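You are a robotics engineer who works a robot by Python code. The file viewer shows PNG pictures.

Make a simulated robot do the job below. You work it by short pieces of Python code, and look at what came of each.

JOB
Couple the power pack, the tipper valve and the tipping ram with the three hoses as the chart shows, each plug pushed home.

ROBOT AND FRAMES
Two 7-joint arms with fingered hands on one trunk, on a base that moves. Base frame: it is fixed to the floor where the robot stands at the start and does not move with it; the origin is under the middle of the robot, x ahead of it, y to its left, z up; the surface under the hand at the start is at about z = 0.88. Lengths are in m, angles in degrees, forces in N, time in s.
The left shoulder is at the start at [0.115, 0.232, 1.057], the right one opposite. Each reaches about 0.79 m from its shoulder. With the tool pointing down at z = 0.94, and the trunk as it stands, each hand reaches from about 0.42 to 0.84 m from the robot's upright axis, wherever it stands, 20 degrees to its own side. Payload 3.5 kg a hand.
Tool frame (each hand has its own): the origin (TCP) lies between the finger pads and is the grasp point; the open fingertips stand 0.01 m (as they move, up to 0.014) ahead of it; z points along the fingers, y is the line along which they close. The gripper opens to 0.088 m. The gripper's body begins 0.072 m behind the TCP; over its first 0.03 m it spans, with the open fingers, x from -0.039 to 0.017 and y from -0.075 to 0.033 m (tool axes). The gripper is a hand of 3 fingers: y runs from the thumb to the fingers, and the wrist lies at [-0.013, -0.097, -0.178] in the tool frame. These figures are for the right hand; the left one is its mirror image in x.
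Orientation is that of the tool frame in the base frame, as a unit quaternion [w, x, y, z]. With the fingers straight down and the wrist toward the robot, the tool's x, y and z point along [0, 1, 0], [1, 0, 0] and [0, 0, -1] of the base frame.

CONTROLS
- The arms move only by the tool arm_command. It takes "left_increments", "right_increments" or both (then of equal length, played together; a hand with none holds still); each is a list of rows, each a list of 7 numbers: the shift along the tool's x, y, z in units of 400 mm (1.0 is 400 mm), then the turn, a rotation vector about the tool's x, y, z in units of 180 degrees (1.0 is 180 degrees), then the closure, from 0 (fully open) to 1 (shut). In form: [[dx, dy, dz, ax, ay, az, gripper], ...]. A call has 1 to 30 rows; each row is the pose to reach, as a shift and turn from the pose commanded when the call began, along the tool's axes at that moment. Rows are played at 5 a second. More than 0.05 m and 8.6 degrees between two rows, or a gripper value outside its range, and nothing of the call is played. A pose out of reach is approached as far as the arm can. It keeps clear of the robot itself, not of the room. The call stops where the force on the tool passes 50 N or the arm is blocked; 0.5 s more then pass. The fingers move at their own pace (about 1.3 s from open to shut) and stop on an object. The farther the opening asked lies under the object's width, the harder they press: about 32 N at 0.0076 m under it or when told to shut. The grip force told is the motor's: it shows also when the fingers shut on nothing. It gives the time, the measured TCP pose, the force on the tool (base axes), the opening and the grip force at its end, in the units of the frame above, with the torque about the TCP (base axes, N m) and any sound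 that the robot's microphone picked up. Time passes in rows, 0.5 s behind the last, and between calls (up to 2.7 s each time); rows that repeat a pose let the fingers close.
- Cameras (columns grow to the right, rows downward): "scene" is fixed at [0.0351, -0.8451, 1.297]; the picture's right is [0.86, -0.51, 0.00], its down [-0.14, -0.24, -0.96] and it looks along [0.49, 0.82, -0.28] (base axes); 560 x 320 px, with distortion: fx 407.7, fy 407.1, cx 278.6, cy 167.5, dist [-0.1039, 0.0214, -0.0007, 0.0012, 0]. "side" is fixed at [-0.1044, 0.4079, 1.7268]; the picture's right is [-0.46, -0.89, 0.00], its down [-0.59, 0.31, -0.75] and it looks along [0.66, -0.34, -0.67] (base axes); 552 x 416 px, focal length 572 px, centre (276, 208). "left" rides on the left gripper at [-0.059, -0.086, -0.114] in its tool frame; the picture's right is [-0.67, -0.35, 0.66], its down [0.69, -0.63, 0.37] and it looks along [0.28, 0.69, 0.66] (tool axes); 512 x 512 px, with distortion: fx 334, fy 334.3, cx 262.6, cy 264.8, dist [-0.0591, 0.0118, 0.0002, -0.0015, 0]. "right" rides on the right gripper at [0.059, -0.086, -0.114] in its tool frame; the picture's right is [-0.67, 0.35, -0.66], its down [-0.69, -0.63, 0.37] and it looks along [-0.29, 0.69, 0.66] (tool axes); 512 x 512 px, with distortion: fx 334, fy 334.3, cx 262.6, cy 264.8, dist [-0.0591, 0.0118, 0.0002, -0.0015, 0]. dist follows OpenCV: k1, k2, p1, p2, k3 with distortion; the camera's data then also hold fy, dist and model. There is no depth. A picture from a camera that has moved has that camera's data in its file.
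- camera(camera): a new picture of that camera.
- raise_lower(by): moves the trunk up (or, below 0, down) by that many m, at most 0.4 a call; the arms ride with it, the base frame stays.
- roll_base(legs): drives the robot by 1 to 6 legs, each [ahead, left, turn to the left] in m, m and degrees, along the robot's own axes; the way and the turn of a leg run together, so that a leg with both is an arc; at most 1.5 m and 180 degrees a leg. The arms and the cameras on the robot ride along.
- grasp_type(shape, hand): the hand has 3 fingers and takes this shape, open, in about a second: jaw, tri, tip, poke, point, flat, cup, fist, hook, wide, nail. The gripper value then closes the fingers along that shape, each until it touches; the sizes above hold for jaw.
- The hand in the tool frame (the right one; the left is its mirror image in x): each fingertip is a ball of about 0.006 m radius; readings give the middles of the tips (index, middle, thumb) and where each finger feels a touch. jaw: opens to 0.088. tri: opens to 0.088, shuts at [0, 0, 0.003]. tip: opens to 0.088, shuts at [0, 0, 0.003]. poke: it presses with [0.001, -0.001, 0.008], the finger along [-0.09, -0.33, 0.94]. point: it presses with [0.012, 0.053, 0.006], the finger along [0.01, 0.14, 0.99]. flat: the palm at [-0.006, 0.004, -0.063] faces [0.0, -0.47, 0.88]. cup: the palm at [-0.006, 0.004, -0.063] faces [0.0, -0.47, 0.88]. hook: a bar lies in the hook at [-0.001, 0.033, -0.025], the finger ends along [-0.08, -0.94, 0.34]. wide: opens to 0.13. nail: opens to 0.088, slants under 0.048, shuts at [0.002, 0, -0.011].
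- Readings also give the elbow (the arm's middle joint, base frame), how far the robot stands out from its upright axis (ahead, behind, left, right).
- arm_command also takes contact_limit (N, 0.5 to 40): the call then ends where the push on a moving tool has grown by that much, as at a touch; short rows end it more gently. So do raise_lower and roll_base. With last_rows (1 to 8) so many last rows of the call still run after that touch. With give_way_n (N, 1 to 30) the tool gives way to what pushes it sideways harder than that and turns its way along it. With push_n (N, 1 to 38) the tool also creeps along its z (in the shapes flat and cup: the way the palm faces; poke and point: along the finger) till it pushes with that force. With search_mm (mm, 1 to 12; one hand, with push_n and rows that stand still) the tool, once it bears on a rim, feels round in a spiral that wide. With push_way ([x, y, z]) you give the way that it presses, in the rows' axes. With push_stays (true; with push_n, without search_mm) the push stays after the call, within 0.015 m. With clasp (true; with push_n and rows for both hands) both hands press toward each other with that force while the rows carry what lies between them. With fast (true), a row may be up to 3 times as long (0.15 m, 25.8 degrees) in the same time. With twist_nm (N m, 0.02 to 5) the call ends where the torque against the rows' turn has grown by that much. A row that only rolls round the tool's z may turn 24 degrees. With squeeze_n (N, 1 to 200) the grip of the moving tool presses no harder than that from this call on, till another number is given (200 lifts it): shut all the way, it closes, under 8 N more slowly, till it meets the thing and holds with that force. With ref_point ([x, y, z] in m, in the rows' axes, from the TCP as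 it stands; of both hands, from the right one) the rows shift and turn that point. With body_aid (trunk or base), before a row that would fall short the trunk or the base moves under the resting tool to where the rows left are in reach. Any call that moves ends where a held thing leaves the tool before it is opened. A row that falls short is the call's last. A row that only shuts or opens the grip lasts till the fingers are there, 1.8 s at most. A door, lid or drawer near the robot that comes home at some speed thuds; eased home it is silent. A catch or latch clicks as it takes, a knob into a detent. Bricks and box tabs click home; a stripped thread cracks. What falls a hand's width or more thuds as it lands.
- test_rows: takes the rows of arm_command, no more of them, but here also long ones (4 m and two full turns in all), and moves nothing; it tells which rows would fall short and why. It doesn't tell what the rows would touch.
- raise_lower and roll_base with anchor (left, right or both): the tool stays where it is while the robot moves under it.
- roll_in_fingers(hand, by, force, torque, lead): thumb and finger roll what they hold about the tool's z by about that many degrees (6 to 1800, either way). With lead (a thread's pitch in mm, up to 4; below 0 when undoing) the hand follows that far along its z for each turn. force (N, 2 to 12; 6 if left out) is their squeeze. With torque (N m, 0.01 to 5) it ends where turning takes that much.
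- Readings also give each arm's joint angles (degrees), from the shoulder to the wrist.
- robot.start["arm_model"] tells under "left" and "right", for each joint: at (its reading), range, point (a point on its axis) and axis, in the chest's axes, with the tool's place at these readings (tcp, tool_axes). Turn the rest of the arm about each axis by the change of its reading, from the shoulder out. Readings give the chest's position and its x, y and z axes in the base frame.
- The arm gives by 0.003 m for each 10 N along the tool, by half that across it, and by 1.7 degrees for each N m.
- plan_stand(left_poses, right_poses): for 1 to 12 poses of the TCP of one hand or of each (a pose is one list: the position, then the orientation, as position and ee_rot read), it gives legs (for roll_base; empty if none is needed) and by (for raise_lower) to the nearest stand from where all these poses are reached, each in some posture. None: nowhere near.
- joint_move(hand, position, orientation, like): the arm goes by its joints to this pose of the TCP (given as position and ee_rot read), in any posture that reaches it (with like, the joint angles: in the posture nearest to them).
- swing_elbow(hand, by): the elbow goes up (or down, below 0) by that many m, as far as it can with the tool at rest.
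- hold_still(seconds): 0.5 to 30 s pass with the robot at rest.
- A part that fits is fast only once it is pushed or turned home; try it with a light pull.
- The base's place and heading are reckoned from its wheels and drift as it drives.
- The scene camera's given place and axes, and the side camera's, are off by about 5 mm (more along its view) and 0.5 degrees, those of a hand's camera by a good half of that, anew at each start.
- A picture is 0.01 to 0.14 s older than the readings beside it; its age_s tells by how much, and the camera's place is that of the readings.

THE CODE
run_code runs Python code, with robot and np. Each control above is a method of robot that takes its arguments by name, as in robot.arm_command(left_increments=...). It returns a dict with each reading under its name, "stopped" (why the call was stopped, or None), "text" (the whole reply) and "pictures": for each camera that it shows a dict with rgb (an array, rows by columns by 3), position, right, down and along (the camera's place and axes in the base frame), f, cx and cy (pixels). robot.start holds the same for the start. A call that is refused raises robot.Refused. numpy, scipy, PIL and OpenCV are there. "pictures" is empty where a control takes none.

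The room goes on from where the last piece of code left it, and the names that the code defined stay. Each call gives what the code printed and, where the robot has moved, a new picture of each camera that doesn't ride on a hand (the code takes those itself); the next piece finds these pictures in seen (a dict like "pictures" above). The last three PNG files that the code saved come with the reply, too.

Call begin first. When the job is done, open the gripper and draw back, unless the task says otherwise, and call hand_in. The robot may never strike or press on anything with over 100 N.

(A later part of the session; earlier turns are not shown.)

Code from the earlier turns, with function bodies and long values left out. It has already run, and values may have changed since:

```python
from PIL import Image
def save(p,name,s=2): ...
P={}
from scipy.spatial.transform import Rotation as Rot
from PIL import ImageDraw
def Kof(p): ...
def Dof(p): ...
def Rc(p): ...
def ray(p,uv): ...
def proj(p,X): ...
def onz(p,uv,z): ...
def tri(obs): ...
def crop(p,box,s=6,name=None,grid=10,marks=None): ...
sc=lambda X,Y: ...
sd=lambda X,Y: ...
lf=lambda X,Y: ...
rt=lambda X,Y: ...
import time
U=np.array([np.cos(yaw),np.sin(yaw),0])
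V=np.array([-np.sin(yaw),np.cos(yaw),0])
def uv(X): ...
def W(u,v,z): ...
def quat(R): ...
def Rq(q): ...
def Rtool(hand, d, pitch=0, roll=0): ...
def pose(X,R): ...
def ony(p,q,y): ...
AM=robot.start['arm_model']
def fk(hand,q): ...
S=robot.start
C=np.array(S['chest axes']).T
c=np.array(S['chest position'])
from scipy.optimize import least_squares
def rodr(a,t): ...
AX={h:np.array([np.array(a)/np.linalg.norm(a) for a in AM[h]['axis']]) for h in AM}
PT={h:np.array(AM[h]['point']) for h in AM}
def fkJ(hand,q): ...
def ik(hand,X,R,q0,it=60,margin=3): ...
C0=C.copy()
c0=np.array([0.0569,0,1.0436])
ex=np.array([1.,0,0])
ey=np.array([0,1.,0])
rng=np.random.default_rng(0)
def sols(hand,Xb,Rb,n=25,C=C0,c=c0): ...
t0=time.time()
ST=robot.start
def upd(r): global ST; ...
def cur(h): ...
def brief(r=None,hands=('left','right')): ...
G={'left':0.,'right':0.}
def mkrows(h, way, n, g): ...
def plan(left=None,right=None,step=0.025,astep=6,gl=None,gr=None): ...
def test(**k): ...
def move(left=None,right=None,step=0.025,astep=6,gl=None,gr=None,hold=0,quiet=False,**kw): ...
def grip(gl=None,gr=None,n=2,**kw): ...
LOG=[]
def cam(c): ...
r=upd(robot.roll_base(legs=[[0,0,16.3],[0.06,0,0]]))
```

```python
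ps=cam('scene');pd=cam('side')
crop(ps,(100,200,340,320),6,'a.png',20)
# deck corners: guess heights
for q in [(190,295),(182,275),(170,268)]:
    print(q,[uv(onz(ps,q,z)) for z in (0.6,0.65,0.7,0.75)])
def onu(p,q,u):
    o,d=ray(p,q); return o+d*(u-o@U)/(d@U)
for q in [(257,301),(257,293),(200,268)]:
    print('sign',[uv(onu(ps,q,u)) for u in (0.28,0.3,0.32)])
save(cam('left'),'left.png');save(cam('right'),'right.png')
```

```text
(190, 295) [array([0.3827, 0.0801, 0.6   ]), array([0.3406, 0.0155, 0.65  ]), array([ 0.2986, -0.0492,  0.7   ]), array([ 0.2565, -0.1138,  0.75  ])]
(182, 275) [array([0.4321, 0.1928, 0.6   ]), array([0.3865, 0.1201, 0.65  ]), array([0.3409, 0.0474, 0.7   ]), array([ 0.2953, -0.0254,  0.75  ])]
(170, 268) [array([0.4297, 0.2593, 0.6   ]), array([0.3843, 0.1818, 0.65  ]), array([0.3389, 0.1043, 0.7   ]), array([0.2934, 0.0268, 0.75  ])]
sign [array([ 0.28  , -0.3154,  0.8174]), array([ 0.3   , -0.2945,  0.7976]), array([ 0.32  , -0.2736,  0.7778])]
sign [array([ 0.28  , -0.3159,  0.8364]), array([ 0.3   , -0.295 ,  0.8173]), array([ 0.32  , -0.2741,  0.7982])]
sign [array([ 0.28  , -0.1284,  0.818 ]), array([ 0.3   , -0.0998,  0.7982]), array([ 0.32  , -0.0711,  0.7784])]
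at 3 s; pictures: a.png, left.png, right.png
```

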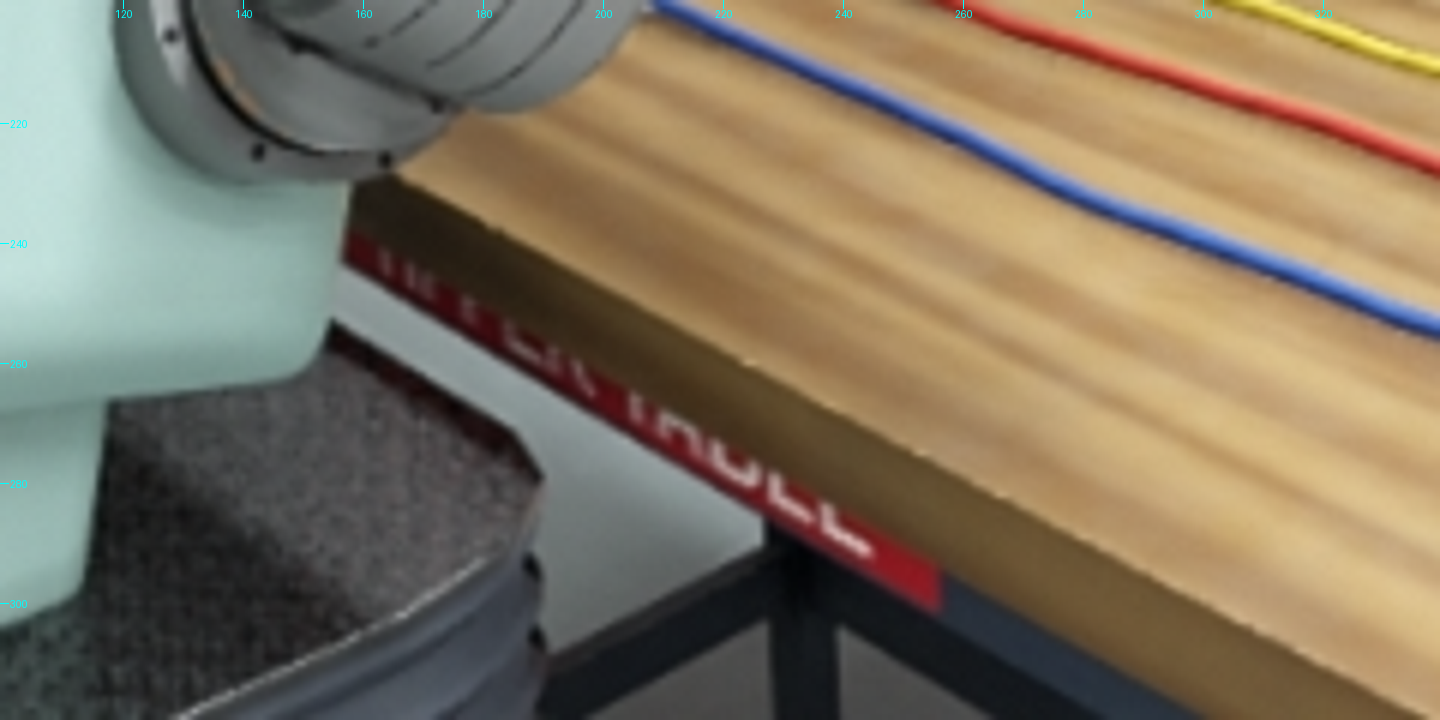

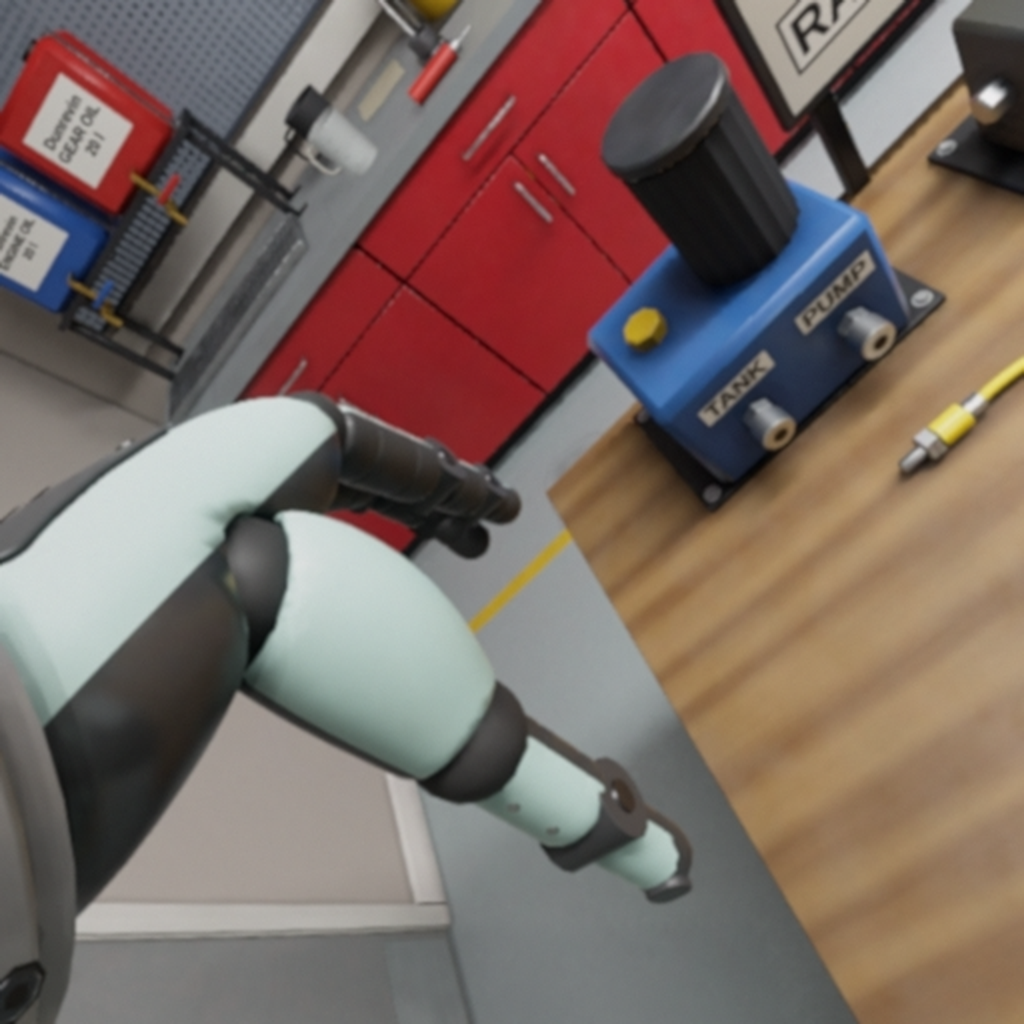

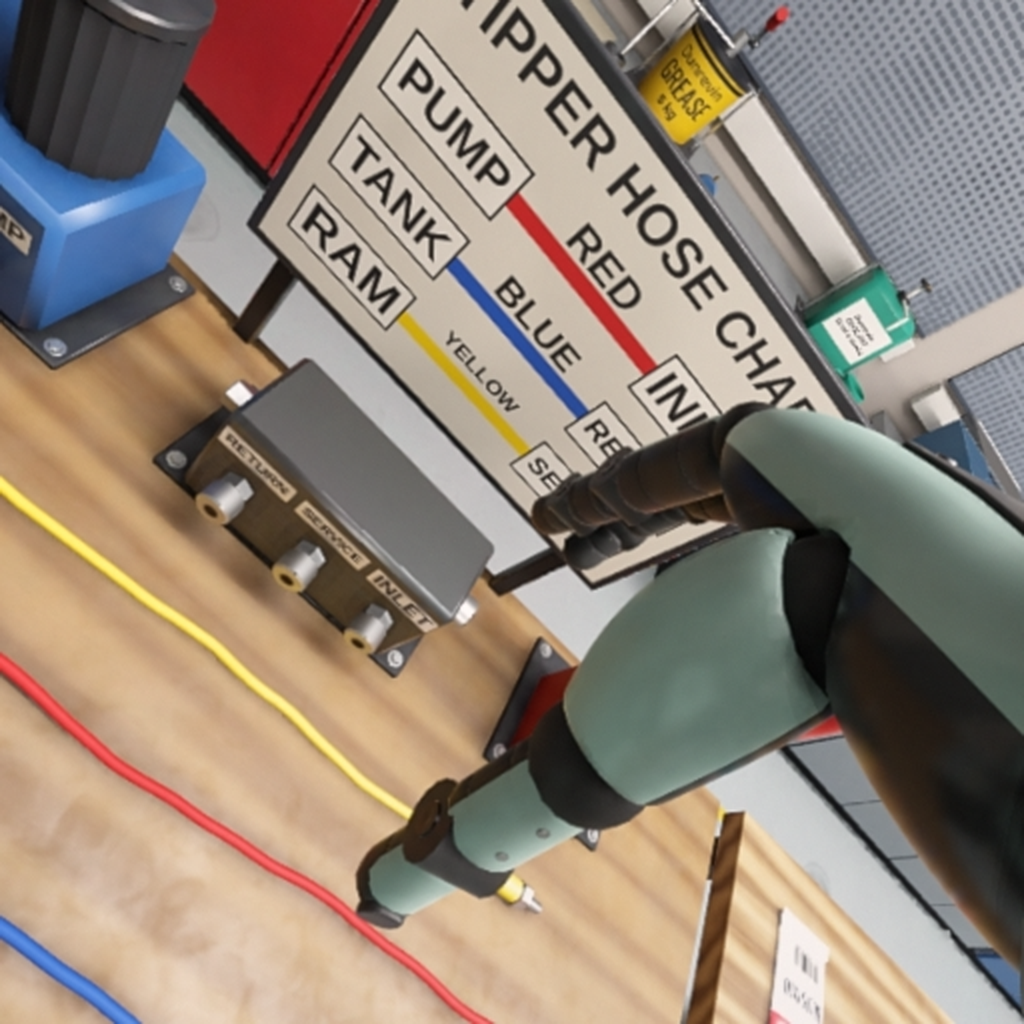

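```python
def T(b,p):
    t=np.radians(b[2]);return np.array([b[0]+np.cos(t)*p[0]-np.sin(t)*p[1],b[1]+np.sin(t)*p[0]+np.cos(t)*p[1],p[2]])
b0=robot.start['robot x, y, heading'];b1=ST['robot x, y, heading']
for a,b in [((165,300),(185.3,271.3)),((165,312),(190.5,280))]:
    s=least_squares(lambda p:np.r_[proj(ps,T(b0,p))-a,proj(ps,T(b1,p))-b],[0.2,-0.1,0.7]);print(s.x,s.fun)
FT={}
for g in [0.3,0.45,0.55,0.65,0.72,0.78,0.85]:
    r=grip(gl=g,gr=g,n=3);FT[g]=r['right_fingertips']
    print(g,r['right_gripper_width'],r['right_fingertips'],r['left_gripper_width'],r['left_fingertips'])
    if g==0.78: save(cam('right'),'right.png')
r=grip(gl=0.45,gr=0.45,n=3);save(cam('right'),'right2.png')
```

```text
[ 0.2096 -0.0786  0.7867] [-0.43   -1.8743  0.7739  2.0081]
[ 0.1984 -0.1146  0.7827] [-0.4904 -2.0515  0.8914  2.2077]
0.3 0.0599 [[0.0049, 0.0367, 0.0028], [-0.009, 0.038, 0.0035], [0.0005, -0.0377, 0.0019]] 0.0615 [[-0.0043, 0.037, 0.0034], [0.0087, 0.0366, 0.0029], [0.0001, -0.038, 0.0021]]
0.45 0.0478 [[0.0054, 0.0297, 0.0034], [-0.0086, 0.03, 0.0027], [0.0003, -0.0302, 0.0019]] 0.0474 [[-0.0049, 0.0294, 0.0029], [0.0092, 0.0304, 0.0032], [0.0001, -0.0308, 0.0016]]
0.55 0.0392 [[0.0049, 0.0261, 0.0034], [-0.0089, 0.0258, 0.0026], [-0.0001, -0.0261, 0.0018]] 0.0394 [[-0.0054, 0.0256, 0.0028], [0.009, 0.0246, 0.0037], [-0.0005, -0.0254, 0.0017]]
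0.65 0.0298 [[0.005, 0.0212, 0.0038], [-0.0093, 0.0204, 0.0026], [0.0002, -0.0221, 0.0027]] 0.03 [[-0.005, 0.021, 0.0028], [0.0087, 0.0223, 0.0032], [0.0002, -0.0223, 0.0029]]
0.72 0.0263 [[0.0044, 0.0178, 0.0027], [-0.0088, 0.0188, 0.0033], [-0.001, -0.0187, 0.0021]] 0.0236 [[-0.0053, 0.0181, 0.0036], [0.0092, 0.0184, 0.0027], [-0.0003, -0.019, 0.0031]]
0.78 0.019 [[0.004, 0.0162, 0.0026], [-0.0093, 0.0162, 0.0036], [-0.0006, -0.0163, 0.0022]] 0.0208 [[-0.0043, 0.016, 0.0038], [0.0089, 0.0169, 0.0026], [-0.0004, -0.0151, 0.0019]]
0.85 0.012 [[0.0056, 0.0118, 0.0032], [-0.009, 0.0121, 0.0032], [-0.0002, -0.0114, 0.002]] 0.0144 [[-0.0056, 0.0121, 0.0032], [0.0092, 0.0128, 0.0033], [0.0001, -0.0118, 0.0024]]
at 14 s; pictures: scene, side, right.png, right2.png
```

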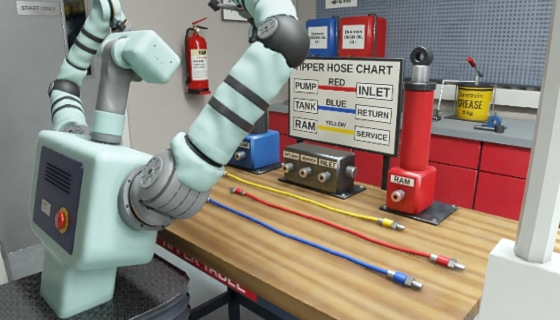

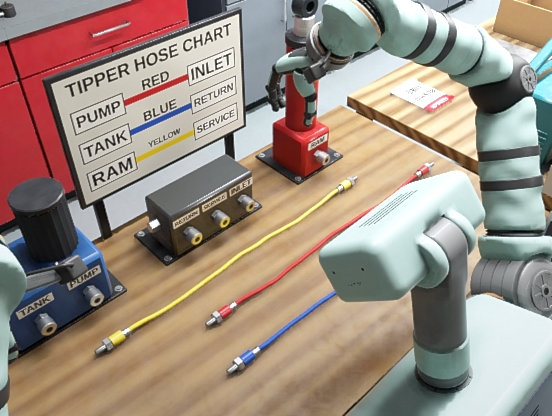

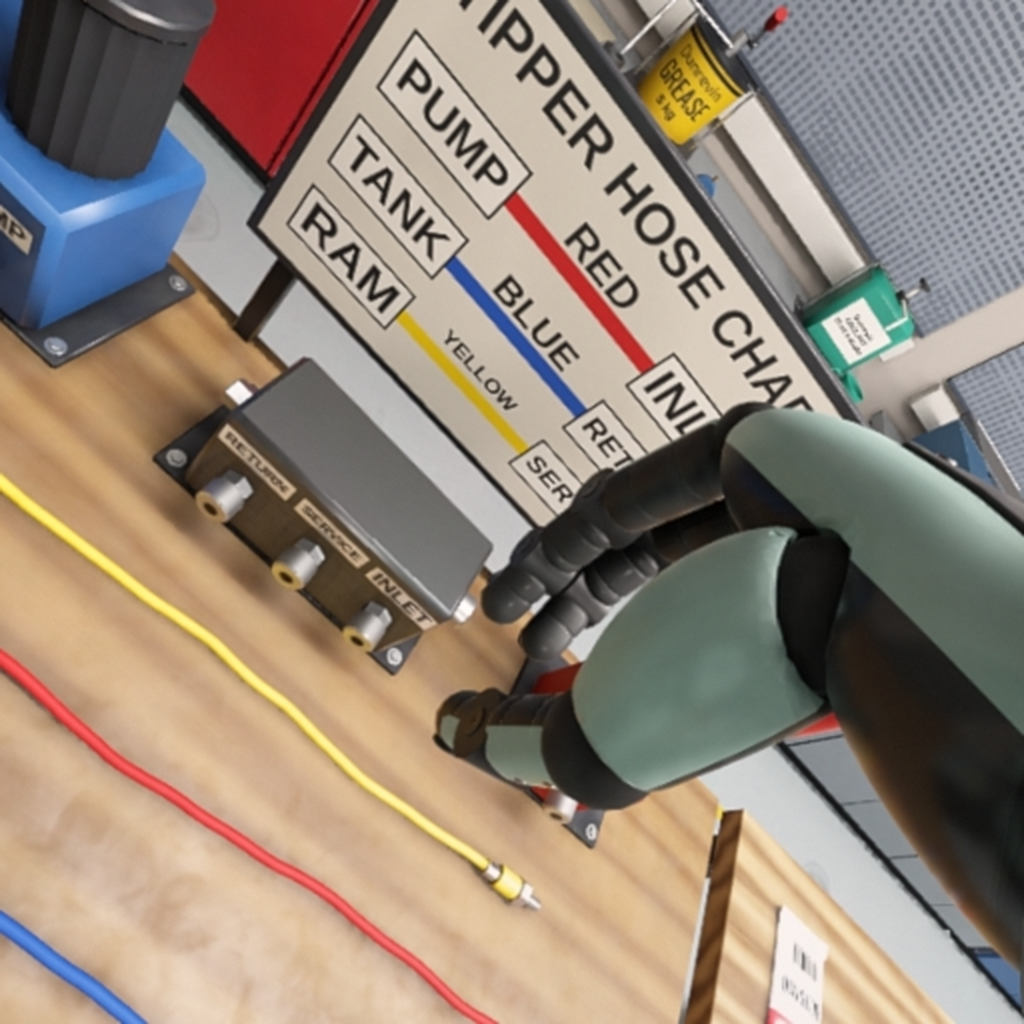

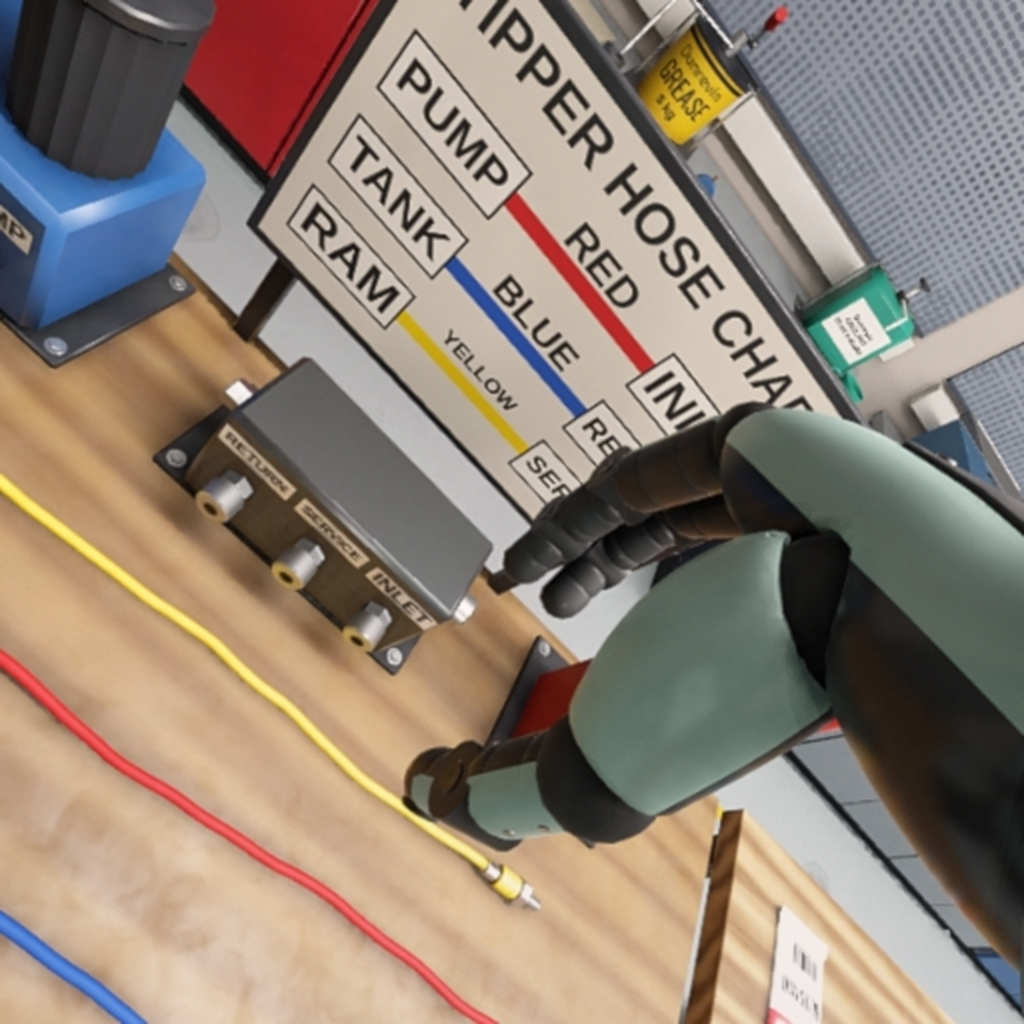

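```python
r=upd(robot.roll_base(legs=[[-0.016,0,0]]));brief()
def follow(hand,q,way,n=8):
    rg=np.array(AM[hand]['range']);mid=rg.mean(1);out=[]
    for (Xa,Ra),(Xb,Rb) in zip(way[:-1],way[1:]):
        rv=Rot.from_matrix(Ra.T@Rb).as_rotvec()
        for i in range(n+1):
            X=Xa+(Xb-Xa)*i/n;R=Ra@Rot.from_rotvec(rv*i/n).as_matrix()
            q,e,pts=ik(hand,C0.T@(X-c0),C0.T@R,q,it=25)
            if e>1.5e-3: return None
            out.append((np.minimum(q-rg[:,0],rg[:,1]-q).min(),q.copy(),C0@pts[3]+c0))
    return out
for hand,s in [('right',-1),('left',1)]:
  for pitch in [0,12]:
    way=[(np.array([0.55,s*0.305,0.897]),Rtool(hand,s*ey,pitch)),(np.array([0.52,s*0.305,0.98]),Rtool(hand,s*ey,pitch)),(np.array([0.56,s*0.16,0.97]),Rtool(hand,ex,pitch)),(np.array([0.63,s*0.16,0.943]),Rtool(hand,ex,pitch))]
    ss=sols(hand,*way[0],n=40);print(hand,pitch,len(ss))
    for a in ss:
        o=follow(hand,a[1],way)
        if o is None: print('   x',a[1],a[2].round(2))
        else: print('   ok',round(min(t[0] for t in o)),a[1],'->',o[-1][1].round(),'elbow z',round(min(t[2][2] for t in o),3))
```

```text
t 15.5 stopped: None base [0.0461, 0.014, 16.4]
  left uvz [0.4493 0.3834 1.2404] F(uvz) [ 0.1  0.4 -0.2] T [-0.    0.03  0.01] w 0.0465 gf 0.1 q [121.3, 98.3, -40.2, 94.4, 164.1, -153.3, 94.8] elb [0.235 0.498 1.175]
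  right uvz [ 0.5065 -0.0987  1.2695] F(uvz) [-0.5  0.   0.5] T [ 0.03 -0.04  0.  ] w 0.047 gf 0.1 q [158.7, 61.1, -84.1, 85.4, -116.0, 123.6, -164.0] elb [ 0.306 -0.341  1.303]
right 0 19
   x [ 104.   94.  -89.  119. -128.   64. -138.] [ 0.24 -0.5   1.13]
   x [ 118.   93. -105.  119. -127.   60. -135.] [ 0.24 -0.49  1.15]
   ok 3 [ 128.   92. -118.  119.   84.  -55.   78.] -> [108.  57. -83.  63. 161. -88. -40.] elbow z 1.11
   ok 3 [ 126.   92. -115.  119.   85.  -56.   78.] -> [108.  57. -83.  63. 161. -88. -40.] elbow z 1.11
   x [  78.   91.  -57.  119. -133.   75. -145.] [ 0.24 -0.51  1.09]
   x [-47. 129.  58. 110.  90. -52.  73.] [ 0.23 -0.47  1.16]
   x [-45. 130.  55. 110.  91. -51.  73.] [ 0.23 -0.47  1.17]
   x [  56.   81.  -28.  118. -143.   90. -157.] [ 0.25 -0.51  1.02]
   x [  52.   77.  -21.  117. -148.   96. -162.] [ 0.25 -0.5   1.  ]
   ok 3 [133. -13. 124. 119.  94.  85.  71.] -> [134.   7. 141.  62.  48. 120.  18.] elbow z 1.126
   x [ -26.  138.   31.  111. -107.   38. -127.] [ 0.23 -0.44  1.21]
   ok 3 [  81.  -16.   62.  119.   19. -141.    2.] -> [ 122.   -3.  111.   63.   -3. -150.  -56.] elbow z 0.907
   ok 3 [  90.  -19.   72.  119.    6. -132.  -11.] -> [ 122.   -3.  111.   63.   -3. -150.  -56.] elbow z 0.938
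   x [ -20.  144.   21.  112. -102.   30. -123.] [ 0.23 -0.42  1.23]
   ok 3 [ 68.  -7.  45. 118.  87. 161.  72.] -> [121.  -3. 108.  63.  54. 152.  -0.] elbow z 0.858
   ok 3 [ 68.  -7.  45. 118.  87. 161.  71.] -> [121.  -3. 108.  63.  54. 152.  -0.] elbow z 0.858
   x [-20. 144.  21. 112.  94. -30.  72.] [ 0.23 -0.42  1.23]
   x [ 47.  40.   8. 117. 161. 142. 147.] [ 0.29 -0.4   0.86]
   ok 3 [ 68.  -6.  45. 118.  87. 161.  72.] -> [121.  -3. 108.  63.  54. 152.  -0.] elbow z 0.857
right 12 18
   ok 22 [  52.   60.  -14.  119.   88. -127.   81.] -> [  76.   29.    0.   76.  117. -137.   -7.] elbow z 0.928
   ok 22 [  52.   58.  -12.  119.   88. -130.   81.] -> [  76.   27.    3.   76.  117. -142.   -5.] elbow z 0.922
   ok 21 [ 78.  85. -55. 120.  87. -93.  83.] -> [ 86.  55. -43.  77. 131. -94. -27.] elbow z 1.029
   x [ 110.   89.  -94.  121. -140.   77. -140.] [ 0.26 -0.49  1.14]
   x [ 110.   89.  -95.  121. -140.   77. -139.] [ 0.26 -0.49  1.14]
   x [  67.  -11.   39.  120.   25. -143.   13.] [ 0.33 -0.15  0.85]
   x [  68.   80.  -41.  120. -155.  101. -160.] [ 0.27 -0.5   1.04]
   x [  67.   80.  -40.  120. -155.  101. -161.] [ 0.27 -0.5   1.04]
   ok 3 [143. -14. 136. 120. 100.  61.  72.] -> [139.   2. 141.  77.  59. 110.   9.] elbow z 1.161
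   ok 3 [146. -11. 139. 120. -49. -57. -78.] -> [ 140.    4.  144.   77.  -54. -107. -101.] elbow z 1.177
   x [-60. 132.  74. 111.  86. -71.  80.] [ 0.25 -0.47  1.15]
   x [-29. 142.  36. 113.  87. -51.  82.] [ 0.25 -0.42  1.22]
   x [  75.  -19.   51.  120.    7. -130.   -6.] [ 0.33 -0.1   0.88]
   x [-28. 143.  34. 113.  87. -50.  82.] [ 0.25 -0.42  1.22]
   x [ 58.   2.  26. 119.  92. 161.  82.] [ 0.32 -0.22  0.83]
   x [ 50.  31.   7. 119. 125. 161. 116.] [ 0.31 -0.36  0.84]
   x [ 50.  31.   7. 119. 125. 161. 116.] [ 0.31 -0.36  0.84]
   x [ -63.  132.   78.  111. -135.   72. -140.] [ 0.25 -0.47  1.14]
left 0 22
   ok 9 [  46.   48.    3.  117.   91. -131.   76.] -> [  82.   25.    4.   62.  128. -155.    7.] elbow z 0.88
   ok 24 [  50.   72.  -16.  117.   90. -102.   76.] -> [  84.   39.  -20.   62.  131. -127.  -10.] elbow z 0.976
   ok 24 [ 51.  74. -18. 117.  90. -99.  76.] -> [  84.   40.  -22.   62.  132. -125.  -11.] elbow z 0.983
   ok 22 [ 62.  86. -37. 118.  90. -84.  76.] -> [  88.   46.  -36.   62.  138. -114.  -18.] elbow z 1.02
   ok 3 [ 117.   93. -105.  119.   85.  -59.   77.] -> [108.  57. -82.  63. 161. -88. -40.] elbow z 1.109
   ok 18 [ 78.  91. -58. 119.  89. -74.  76.] -> [  93.   52.  -51.   63.  145. -103.  -25.] elbow z 1.051
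   x [ 113.   94. -100.  119. -127.   61. -136.] [0.24 0.49 1.14]
   x [  82.   92.  -63.  119. -132.   72. -144.] [0.24 0.51 1.1 ]
   x [  65.   87.  -41.  118. -137.   81. -151.] [0.24 0.51 1.06]
   x [  60.   85.  -34.  118. -140.   85. -154.] [0.24 0.51 1.04]
   x [-37. 132.  45. 111.  91. -47.  73.] [0.23 0.46 1.18]
   x [-53. 128.  64. 110.  90. -55.  73.] [0.23 0.48 1.16]
   ok 4 [ 71.  -9.  49. 118.  88. 156.  71.] -> [121.  -3. 109.  63.  54. 152.  -0.] elbow z 0.868
   x [-25. 139.  28. 111.  93. -37.  72.] [0.23 0.44 1.21]
   ok 3 [128. -16. 118. 119.  93.  92.  71.] -> [134.   7. 141.  62.  48. 120.  18.] elbow z 1.1
   ok 3 [  50.   28.   16.  117.   92. -157.   77.] -> [  82.   23.    8.   62.  129. -161.   11.] elbow z 0.832
   ok 3 [  82.  -16.   62.  119.   19. -141.    2.] -> [ 122.   -2.  111.   63.   -3. -150.  -56.] elbow z 0.908
   x [-21. 142.  22. 112.  93. -32.  72.] [0.23 0.42 1.23]
   x [ 148.   85. -144.  118.   82.  -44.   79.] [0.24 0.46 1.21]
   x [  49.   71.  -14.  117. -154.  104. -169.] [0.25 0.49 0.97]
   x [ -20.  144.   20.  112. -101.   29. -123.] [0.23 0.41 1.23]
   ok 3 [  50.   25.   17.  117.   93. -161.   78.] -> [  82.   23.    8.   62.  129. -161.   11.] elbow z 0.829
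left 12 20
   ok 21 [  66.   80.  -39.  120.   87. -102.   82.] -> [  80.   48.  -28.   77.  125. -106.  -21.] elbow z 0.994
   ok 21 [  64.   78.  -36.  120.   88. -104.   82.] -> [  79.   47.  -26.   76.  124. -108.  -20.] elbow z 0.987
   ok 21 [  65.   79.  -37.  120.   87. -103.   82.] -> [  80.   47.  -27.   77.  125. -107.  -21.] elbow z 0.99
   ok 20 [ 86.  87. -65. 120.  86. -88.  83.] -> [ 90.  59. -52.  77. 135. -87. -32.] elbow z 1.051
   x [ 109.   89.  -93.  121. -140.   78. -140.] [0.26 0.48 1.14]
   x [ 114.   89. -100.  121. -139.   75. -138.] [0.26 0.48 1.14]
   x [  85.   87.  -64.  120. -146.   89. -149.] [0.26 0.49 1.09]
   x [  79.   85.  -56.  120. -148.   92. -152.] [0.26 0.5  1.07]
   x [  79.   85.  -56.  120. -148.   92. -152.] [0.26 0.5  1.07]
   x [  66.   -9.   38.  120.   27. -145.   15.] [0.33 0.15 0.85]
   x [ -46.  134.   58.  112. -128.   64. -135.] [0.25 0.45 1.17]
   x [  67.  -11.   40.  120.   24. -143.   12.] [0.33 0.14 0.85]
   x [  70.   82.  -44.  120. -153.   98. -158.] [0.27 0.5  1.05]
   x [ 143.   82. -136.  120. -132.   59. -125.] [0.26 0.45 1.21]
   x [ -57.  132.   71.  111. -133.   70. -139.] [0.25 0.46 1.15]
   x [  72.  -15.   47.  120.   14. -136.    1.] [0.33 0.12 0.87]
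   x [  75.  -18.   51.  120.    8. -131.   -5.] [0.33 0.1  0.88]
   x [ -26.  144.   31.  113. -118.   48. -124.] [0.25 0.41 1.22]
   ok 3 [  50.   31.    7.  119.   88. -161.   79.] -> [  77.   18.   15.   76.  120. -161.    6.] elbow z 0.84
   x [ 149.   78. -144.  120. -130.   54. -121.] [0.26 0.44 1.22]
at 15 s; pictures: scene, side
```

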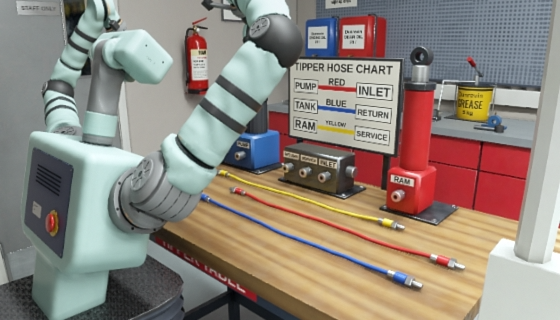

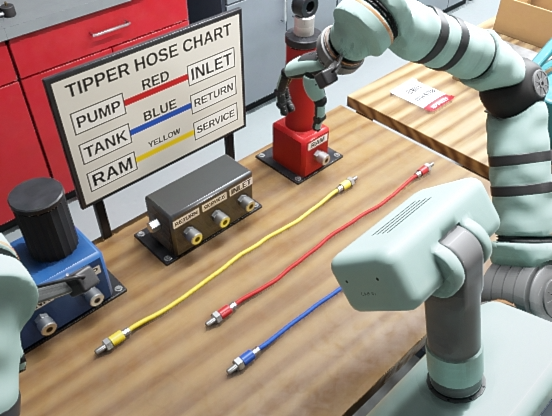

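```python
def chest(): return np.array(ST['chest axes']).T,np.array(ST['chest position'])
def ikw(h,X,R,q0):
    C,c=chest();q,e,pts=ik(h,C.T@(X-c),C.T@R,q0);return q,e,uv(C@pts[3]+c)
def sweep(h,q1,n=10):
    C,c=chest();q0=np.array(ST[h+'_joint angles'])
    for s in np.linspace(0,1,n+1):
        X,R,pts,J=fkJ(h,q0+(q1-q0)*s);print('  tcp',uv(C@X+c).round(2),'wrist',uv(C@pts[5]+c).round(2),'elb',uv(C@pts[3]+c).round(2))
Xt=W(0.5,-0.25,1.12);Rt=Rtool('right',-V)
q,e,el=ikw('right',Xt,Rt,[100,85,-60,110,120,-110,85]);print(q,e,el);sweep('right',q)
test(left=(W(0.52,0.25,1.10),Rtool('left',V)))
```

```text
[ 115.6426   92.5619  -52.9042  119.6386  135.1671 -116.5448   96.0362] 6.676931282242602e-06 [ 0.2767 -0.4858  1.1683]
  tcp [ 0.5  -0.1   1.27] wrist [ 0.4  -0.11  1.45] elb [ 0.3  -0.34  1.3 ]
  tcp [ 0.49 -0.04  1.27] wrist [ 0.41 -0.13  1.43] elb [ 0.31 -0.36  1.29]
  tcp [0.45 0.01 1.3 ] wrist [ 0.42 -0.15  1.42] elb [ 0.32 -0.38  1.27]
  tcp [0.43 0.03 1.37] wrist [ 0.43 -0.17  1.4 ] elb [ 0.32 -0.39  1.26]
  tcp [0.45 0.01 1.44] wrist [ 0.43 -0.18  1.39] elb [ 0.32 -0.41  1.24]
  tcp [ 0.51 -0.04  1.47] wrist [ 0.43 -0.2   1.37] elb [ 0.32 -0.42  1.23]
  tcp [ 0.57 -0.1   1.45] wrist [ 0.43 -0.21  1.36] elb [ 0.32 -0.44  1.21]
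  tcp [ 0.61 -0.15  1.37] wrist [ 0.42 -0.23  1.34] elb [ 0.31 -0.45  1.2 ]
  tcp [ 0.61 -0.19  1.27] wrist [ 0.42 -0.24  1.33] elb [ 0.3  -0.46  1.19]
  tcp [ 0.56 -0.22  1.18] wrist [ 0.41 -0.25  1.31] elb [ 0.29 -0.48  1.18]
  tcp [ 0.5  -0.25  1.12] wrist [ 0.4  -0.26  1.3 ] elb [ 0.28 -0.49  1.17]
every row is in reach
left fingertips at the last pose, as now bent (base frame): [[0.461, 0.391, 1.096], [0.457, 0.405, 1.096], [0.401, 0.379, 1.097]]
at 15 s; pictures: scene, side
```

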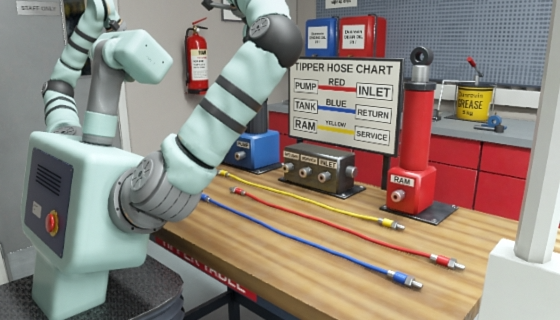

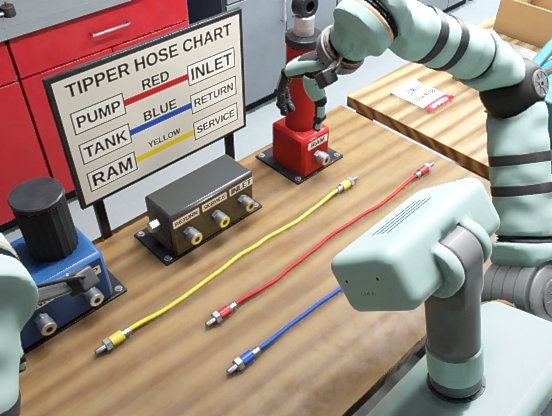

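```python
try:
    r=upd(robot.joint_move(hand='right',position=[float(v) for v in Xt],orientation=quat(Rt),like=[float(v) for v in q]));brief()
except robot.Refused as e: print('refused',e)
move(left=(W(0.52,0.25,1.10),Rtool('left',V)));
save(cam('left'),'left.png');save(cam('right'),'right.png')
```

```text
t 20.5 stopped: None base [0.0462, 0.014, 16.4]
  left uvz [0.4531 0.3827 1.2404] F(uvz) [-1.1 -0.3  0. ] T [-0.02 -0.02  0.  ] w 0.0465 gf 0.0 q [121.1, 98.4, -40.1, 94.4, 164.2, -153.3, 94.8] elb [0.235 0.498 1.175]
  right uvz [ 0.4992 -0.2511  1.1197] F(uvz) [ 0.5 -0.  -0.2] T [ 0.03 -0.04  0.  ] w 0.0474 gf 0.0 q [116.6, 93.3, -53.0, 120.6, 136.2, -117.2, 96.9] elb [ 0.274 -0.487  1.169]
t 23.4 stopped: None base [0.0462, 0.014, 16.4]
  left uvz [0.5198 0.2503 1.1009] F(uvz) [-0.1 -0.5  0.3] T [-0.01 -0.01  0.06] w 0.0465 gf 0.1 q [100.3, 87.3, -38.7, 119.6, 131.2, -119.9, 98.2] elb [0.298 0.486 1.144]
at 23 s; pictures: scene, side, left.png, right.png
```

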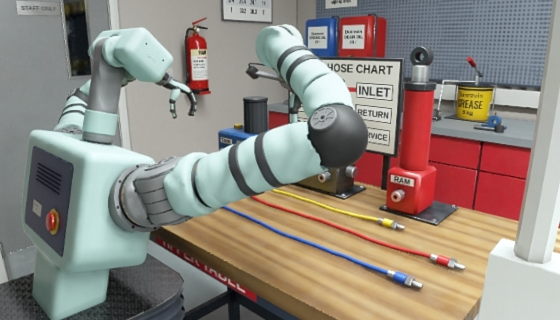

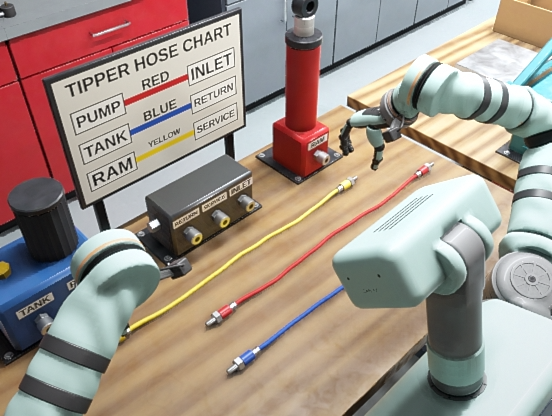

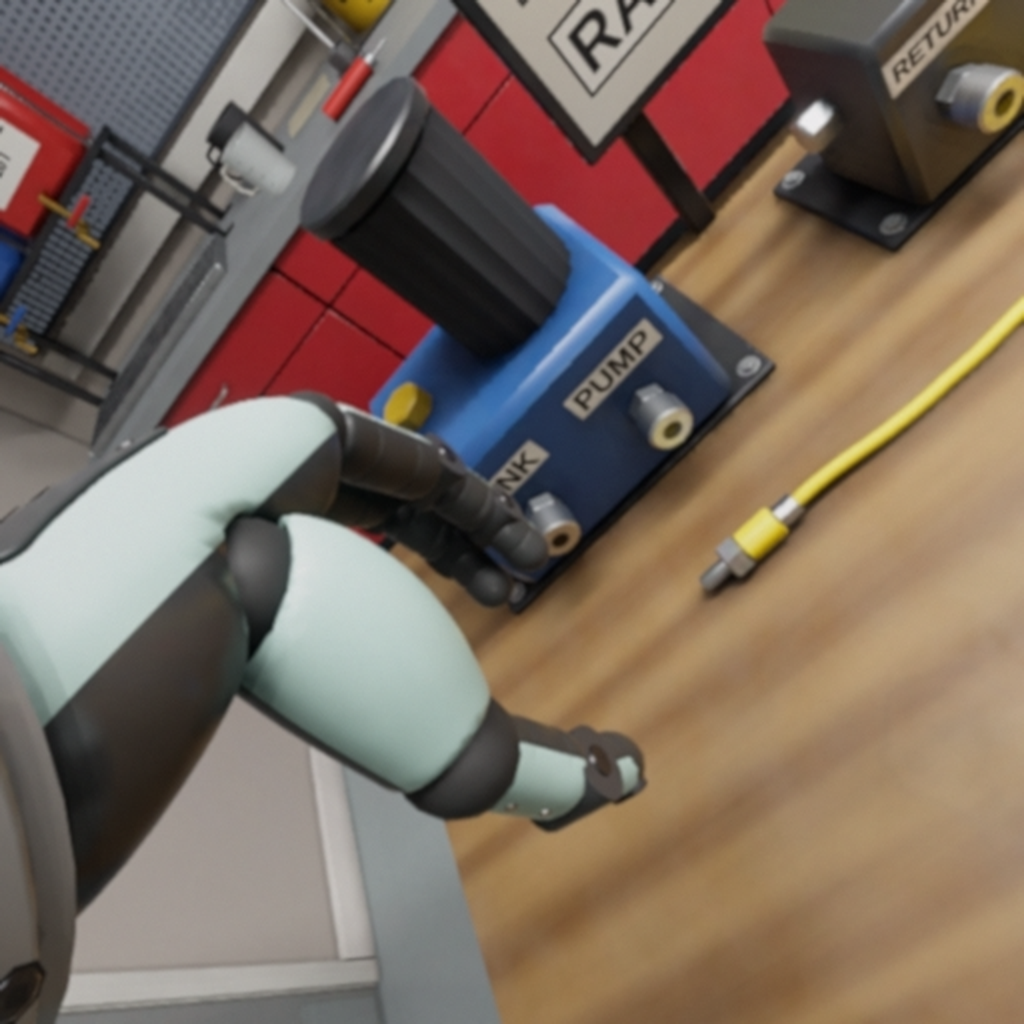

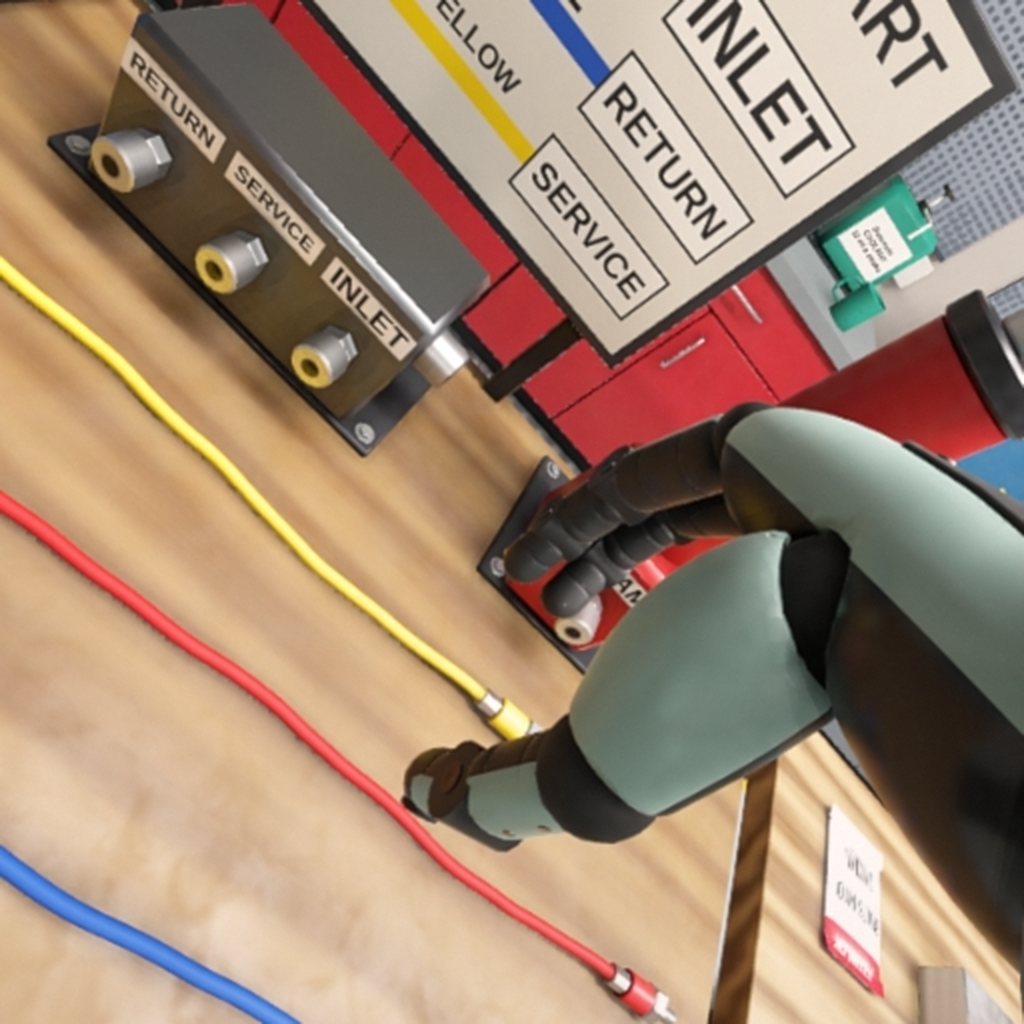

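```python
def Ry(h,yw,pitch=0,roll=0):
    s=-1 if h=='right' else 1
    d=s*V*np.cos(np.radians(yw))+U*np.sin(np.radians(yw))
    return Rtool(h,d,pitch,roll)
CAL=[LOG[-2],LOG[-1]]
PR=[(0.55,-0.18,1.02,0,0,0),(0.56,-0.30,1.00,30,0,0),(0.60,-0.12,1.0,-10,0,-25),(0.58,-0.22,1.04,60,15,0),(0.58,-0.42,0.98,0,0,-20),(0.58,-0.24,1.06,85,20,0),(0.54,-0.14,0.97,20,15,0)]
PL=[(0.55,0.30,1.02,0,0,0),(0.56,0.35,1.00,30,0,0),(0.60,0.25,1.0,-10,0,-25),(0.58,0.16,1.04,60,15,0),(0.58,0.02,0.98,0,0,-20),(0.58,0.2,1.06,85,20,0),(0.54,0.14,0.97,20,15,0)]
for a,b in zip(PR,PL):
    r=move(right=(W(*a[:3]),Ry('right',*a[3:])),left=(W(*b[:3]),Ry('left',*b[3:])),hold=3,astep=7,step=0.03)
    if r['stopped']: break
    robot.hold_still(seconds=0.5)
    CAL+= [cam('left'),cam('right')]
def sheet(ps,name,nc=4,s=1):
    w=int(512*s);im=Image.new('RGB',(w*nc,w*((len(ps)+nc-1)//nc)))
    for i,p in enumerate(ps):
        t=Image.fromarray(p['rgb']);t=t.resize((int(t.width*s),int(t.height*s)));ImageDraw.Draw(t).text((3,3),str(p['id']),fill=(0,255,255));im.paste(t,(w*(i%nc),w*(i//nc)))
    im.save(name)
sheet(CAL[0::2],'a.png');sheet(CAL[1::2],'b.png')
```

```text
t 25.5 stopped: None base [0.0462, 0.014, 16.4]
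  left uvz [0.5479 0.3012 1.0192] F(uvz) [ 0.   0.1 -0.8] T [0.   0.01 0.01] w 0.0465 gf 0.1 q [77.3, 94.1, -32.8, 121.4, 113.6, -99.1, 80.8] elb [0.259 0.513 1.112]
  right uvz [ 0.5505 -0.1782  1.0196] F(uvz) [-0.6  0.1  0.2] T [0.02 0.   0.05] w 0.0474 gf 0.0 q [105.9, 78.2, -59.2, 124.3, 113.2, -107.4, 106.1] elb [ 0.35  -0.452  1.142]
t 27.8 stopped: None base [0.0462, 0.014, 16.4]
  left uvz [0.5605 0.3501 1.0006] F(uvz) [-0.8  0.   0.1] T [-0.01 -0.02  0.01] w 0.0465 gf 0.0 q [57.5, 100.1, -22.6, 107.4, 128.0, -77.5, 22.5] elb [0.226 0.526 1.108]
  right uvz [ 0.5601 -0.2994  0.9994] F(uvz) [0.6 0.2 0.5] T [ 0.01  0.01 -0.02] w 0.0474 gf 0.0 q [78.3, 100.2, -43.9, 113.7, 124.0, -73.7, 30.0] elb [ 0.241 -0.516  1.125]
t 30.6 stopped: None base [0.0462, 0.014, 16.4]
  left uvz [0.5998 0.2509 1.0002] F(uvz) [-0.1  0.1 -0.3] T [ 0.    0.   -0.02] w 0.0466 gf 0.1 q [74.3, 79.9, -37.8, 132.7, 75.0, -106.0, 109.2] elb [0.314 0.492 1.062]
  right uvz [ 0.6016 -0.1192  1.0036] F(uvz) [ 0.1 -0.7  0.5] T [-0.01 -0.01  0.02] w 0.0474 gf 0.0 q [103.0, 60.4, -65.8, 128.1, 85.7, -126.6, 138.4] elb [ 0.414 -0.39   1.107]
t 34.0 stopped: None base [0.0462, 0.014, 16.4]
  left uvz [0.5802 0.1591 1.039 ] F(uvz) [-0.4 -0.4 -1. ] T [0.02 0.   0.  ] w 0.0466 gf 0.0 q [89.3, 68.7, -36.2, 111.4, 117.6, -96.4, 28.4] elb [0.37  0.445 1.08 ]
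  right uvz [ 0.5777 -0.2206  1.0377] F(uvz) [ 0.2 -0.2  0.7] T [0.03 0.01 0.  ] w 0.0474 gf 0.0 q [88.2, 84.3, -41.3, 111.3, 124.4, -84.6, 12.9] elb [ 0.315 -0.484  1.11 ]
t 37.8 stopped: None base [0.0462, 0.014, 16.4]
  left uvz [0.5799 0.0196 0.9797] F(uvz) [-0.4  0.   0.1] T [-0.01  0.    0.  ] w 0.0466 gf 0.0 q [105.6, 44.4, -66.5, 121.4, 86.7, -125.1, 136.4] elb [0.447 0.322 1.093]
  right uvz [ 0.5813 -0.4215  0.9815] F(uvz) [-0.4  0.3  0.2] T [ 0.03 -0.01 -0.01] w 0.0474 gf 0.1 q [61.7, 122.0, -50.3, 120.5, 78.9, -31.3, 58.1] elb [ 0.153 -0.506  1.175]
t 42.2 stopped: None base [0.0462, 0.014, 16.4]
  left uvz [0.5788 0.199  1.0594] F(uvz) [-0.5 -0.9  0.4] T [-0.01 -0.01  0.03] w 0.0466 gf 0.1 q [86.8, 75.2, -32.3, 103.5, 136.8, -94.5, -10.0] elb [0.348 0.47  1.08 ]
  right uvz [ 0.5801 -0.2391  1.0573] F(uvz) [ 0.5 -0.4 -0.4] T [-0.02 -0.02 -0.02] w 0.0474 gf 0.1 q [87.9, 85.4, -39.2, 102.1, 143.1, -89.1, -20.6] elb [ 0.312 -0.484  1.106]
t 45.4 stopped: None base [0.0462, 0.014, 16.4]
  left uvz [0.5412 0.1416 0.9711] F(uvz) [0.1 0.6 0.1] T [ 0.03 -0.02  0.  ] w 0.0466 gf 0.1 q [104.2, 68.2, -63.1, 129.0, 103.4, -108.8, 94.1] elb [0.385 0.428 1.118]
  right uvz [ 0.5403 -0.1405  0.9725] F(uvz) [ 0.2 -0.6  0.1] T [-0.   -0.01  0.  ] w 0.0474 gf 0.0 q [107.7, 70.2, -67.2, 130.1, 102.8, -106.0, 94.1] elb [ 0.382 -0.422  1.134]
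at 46 s; pictures: scene, side
```

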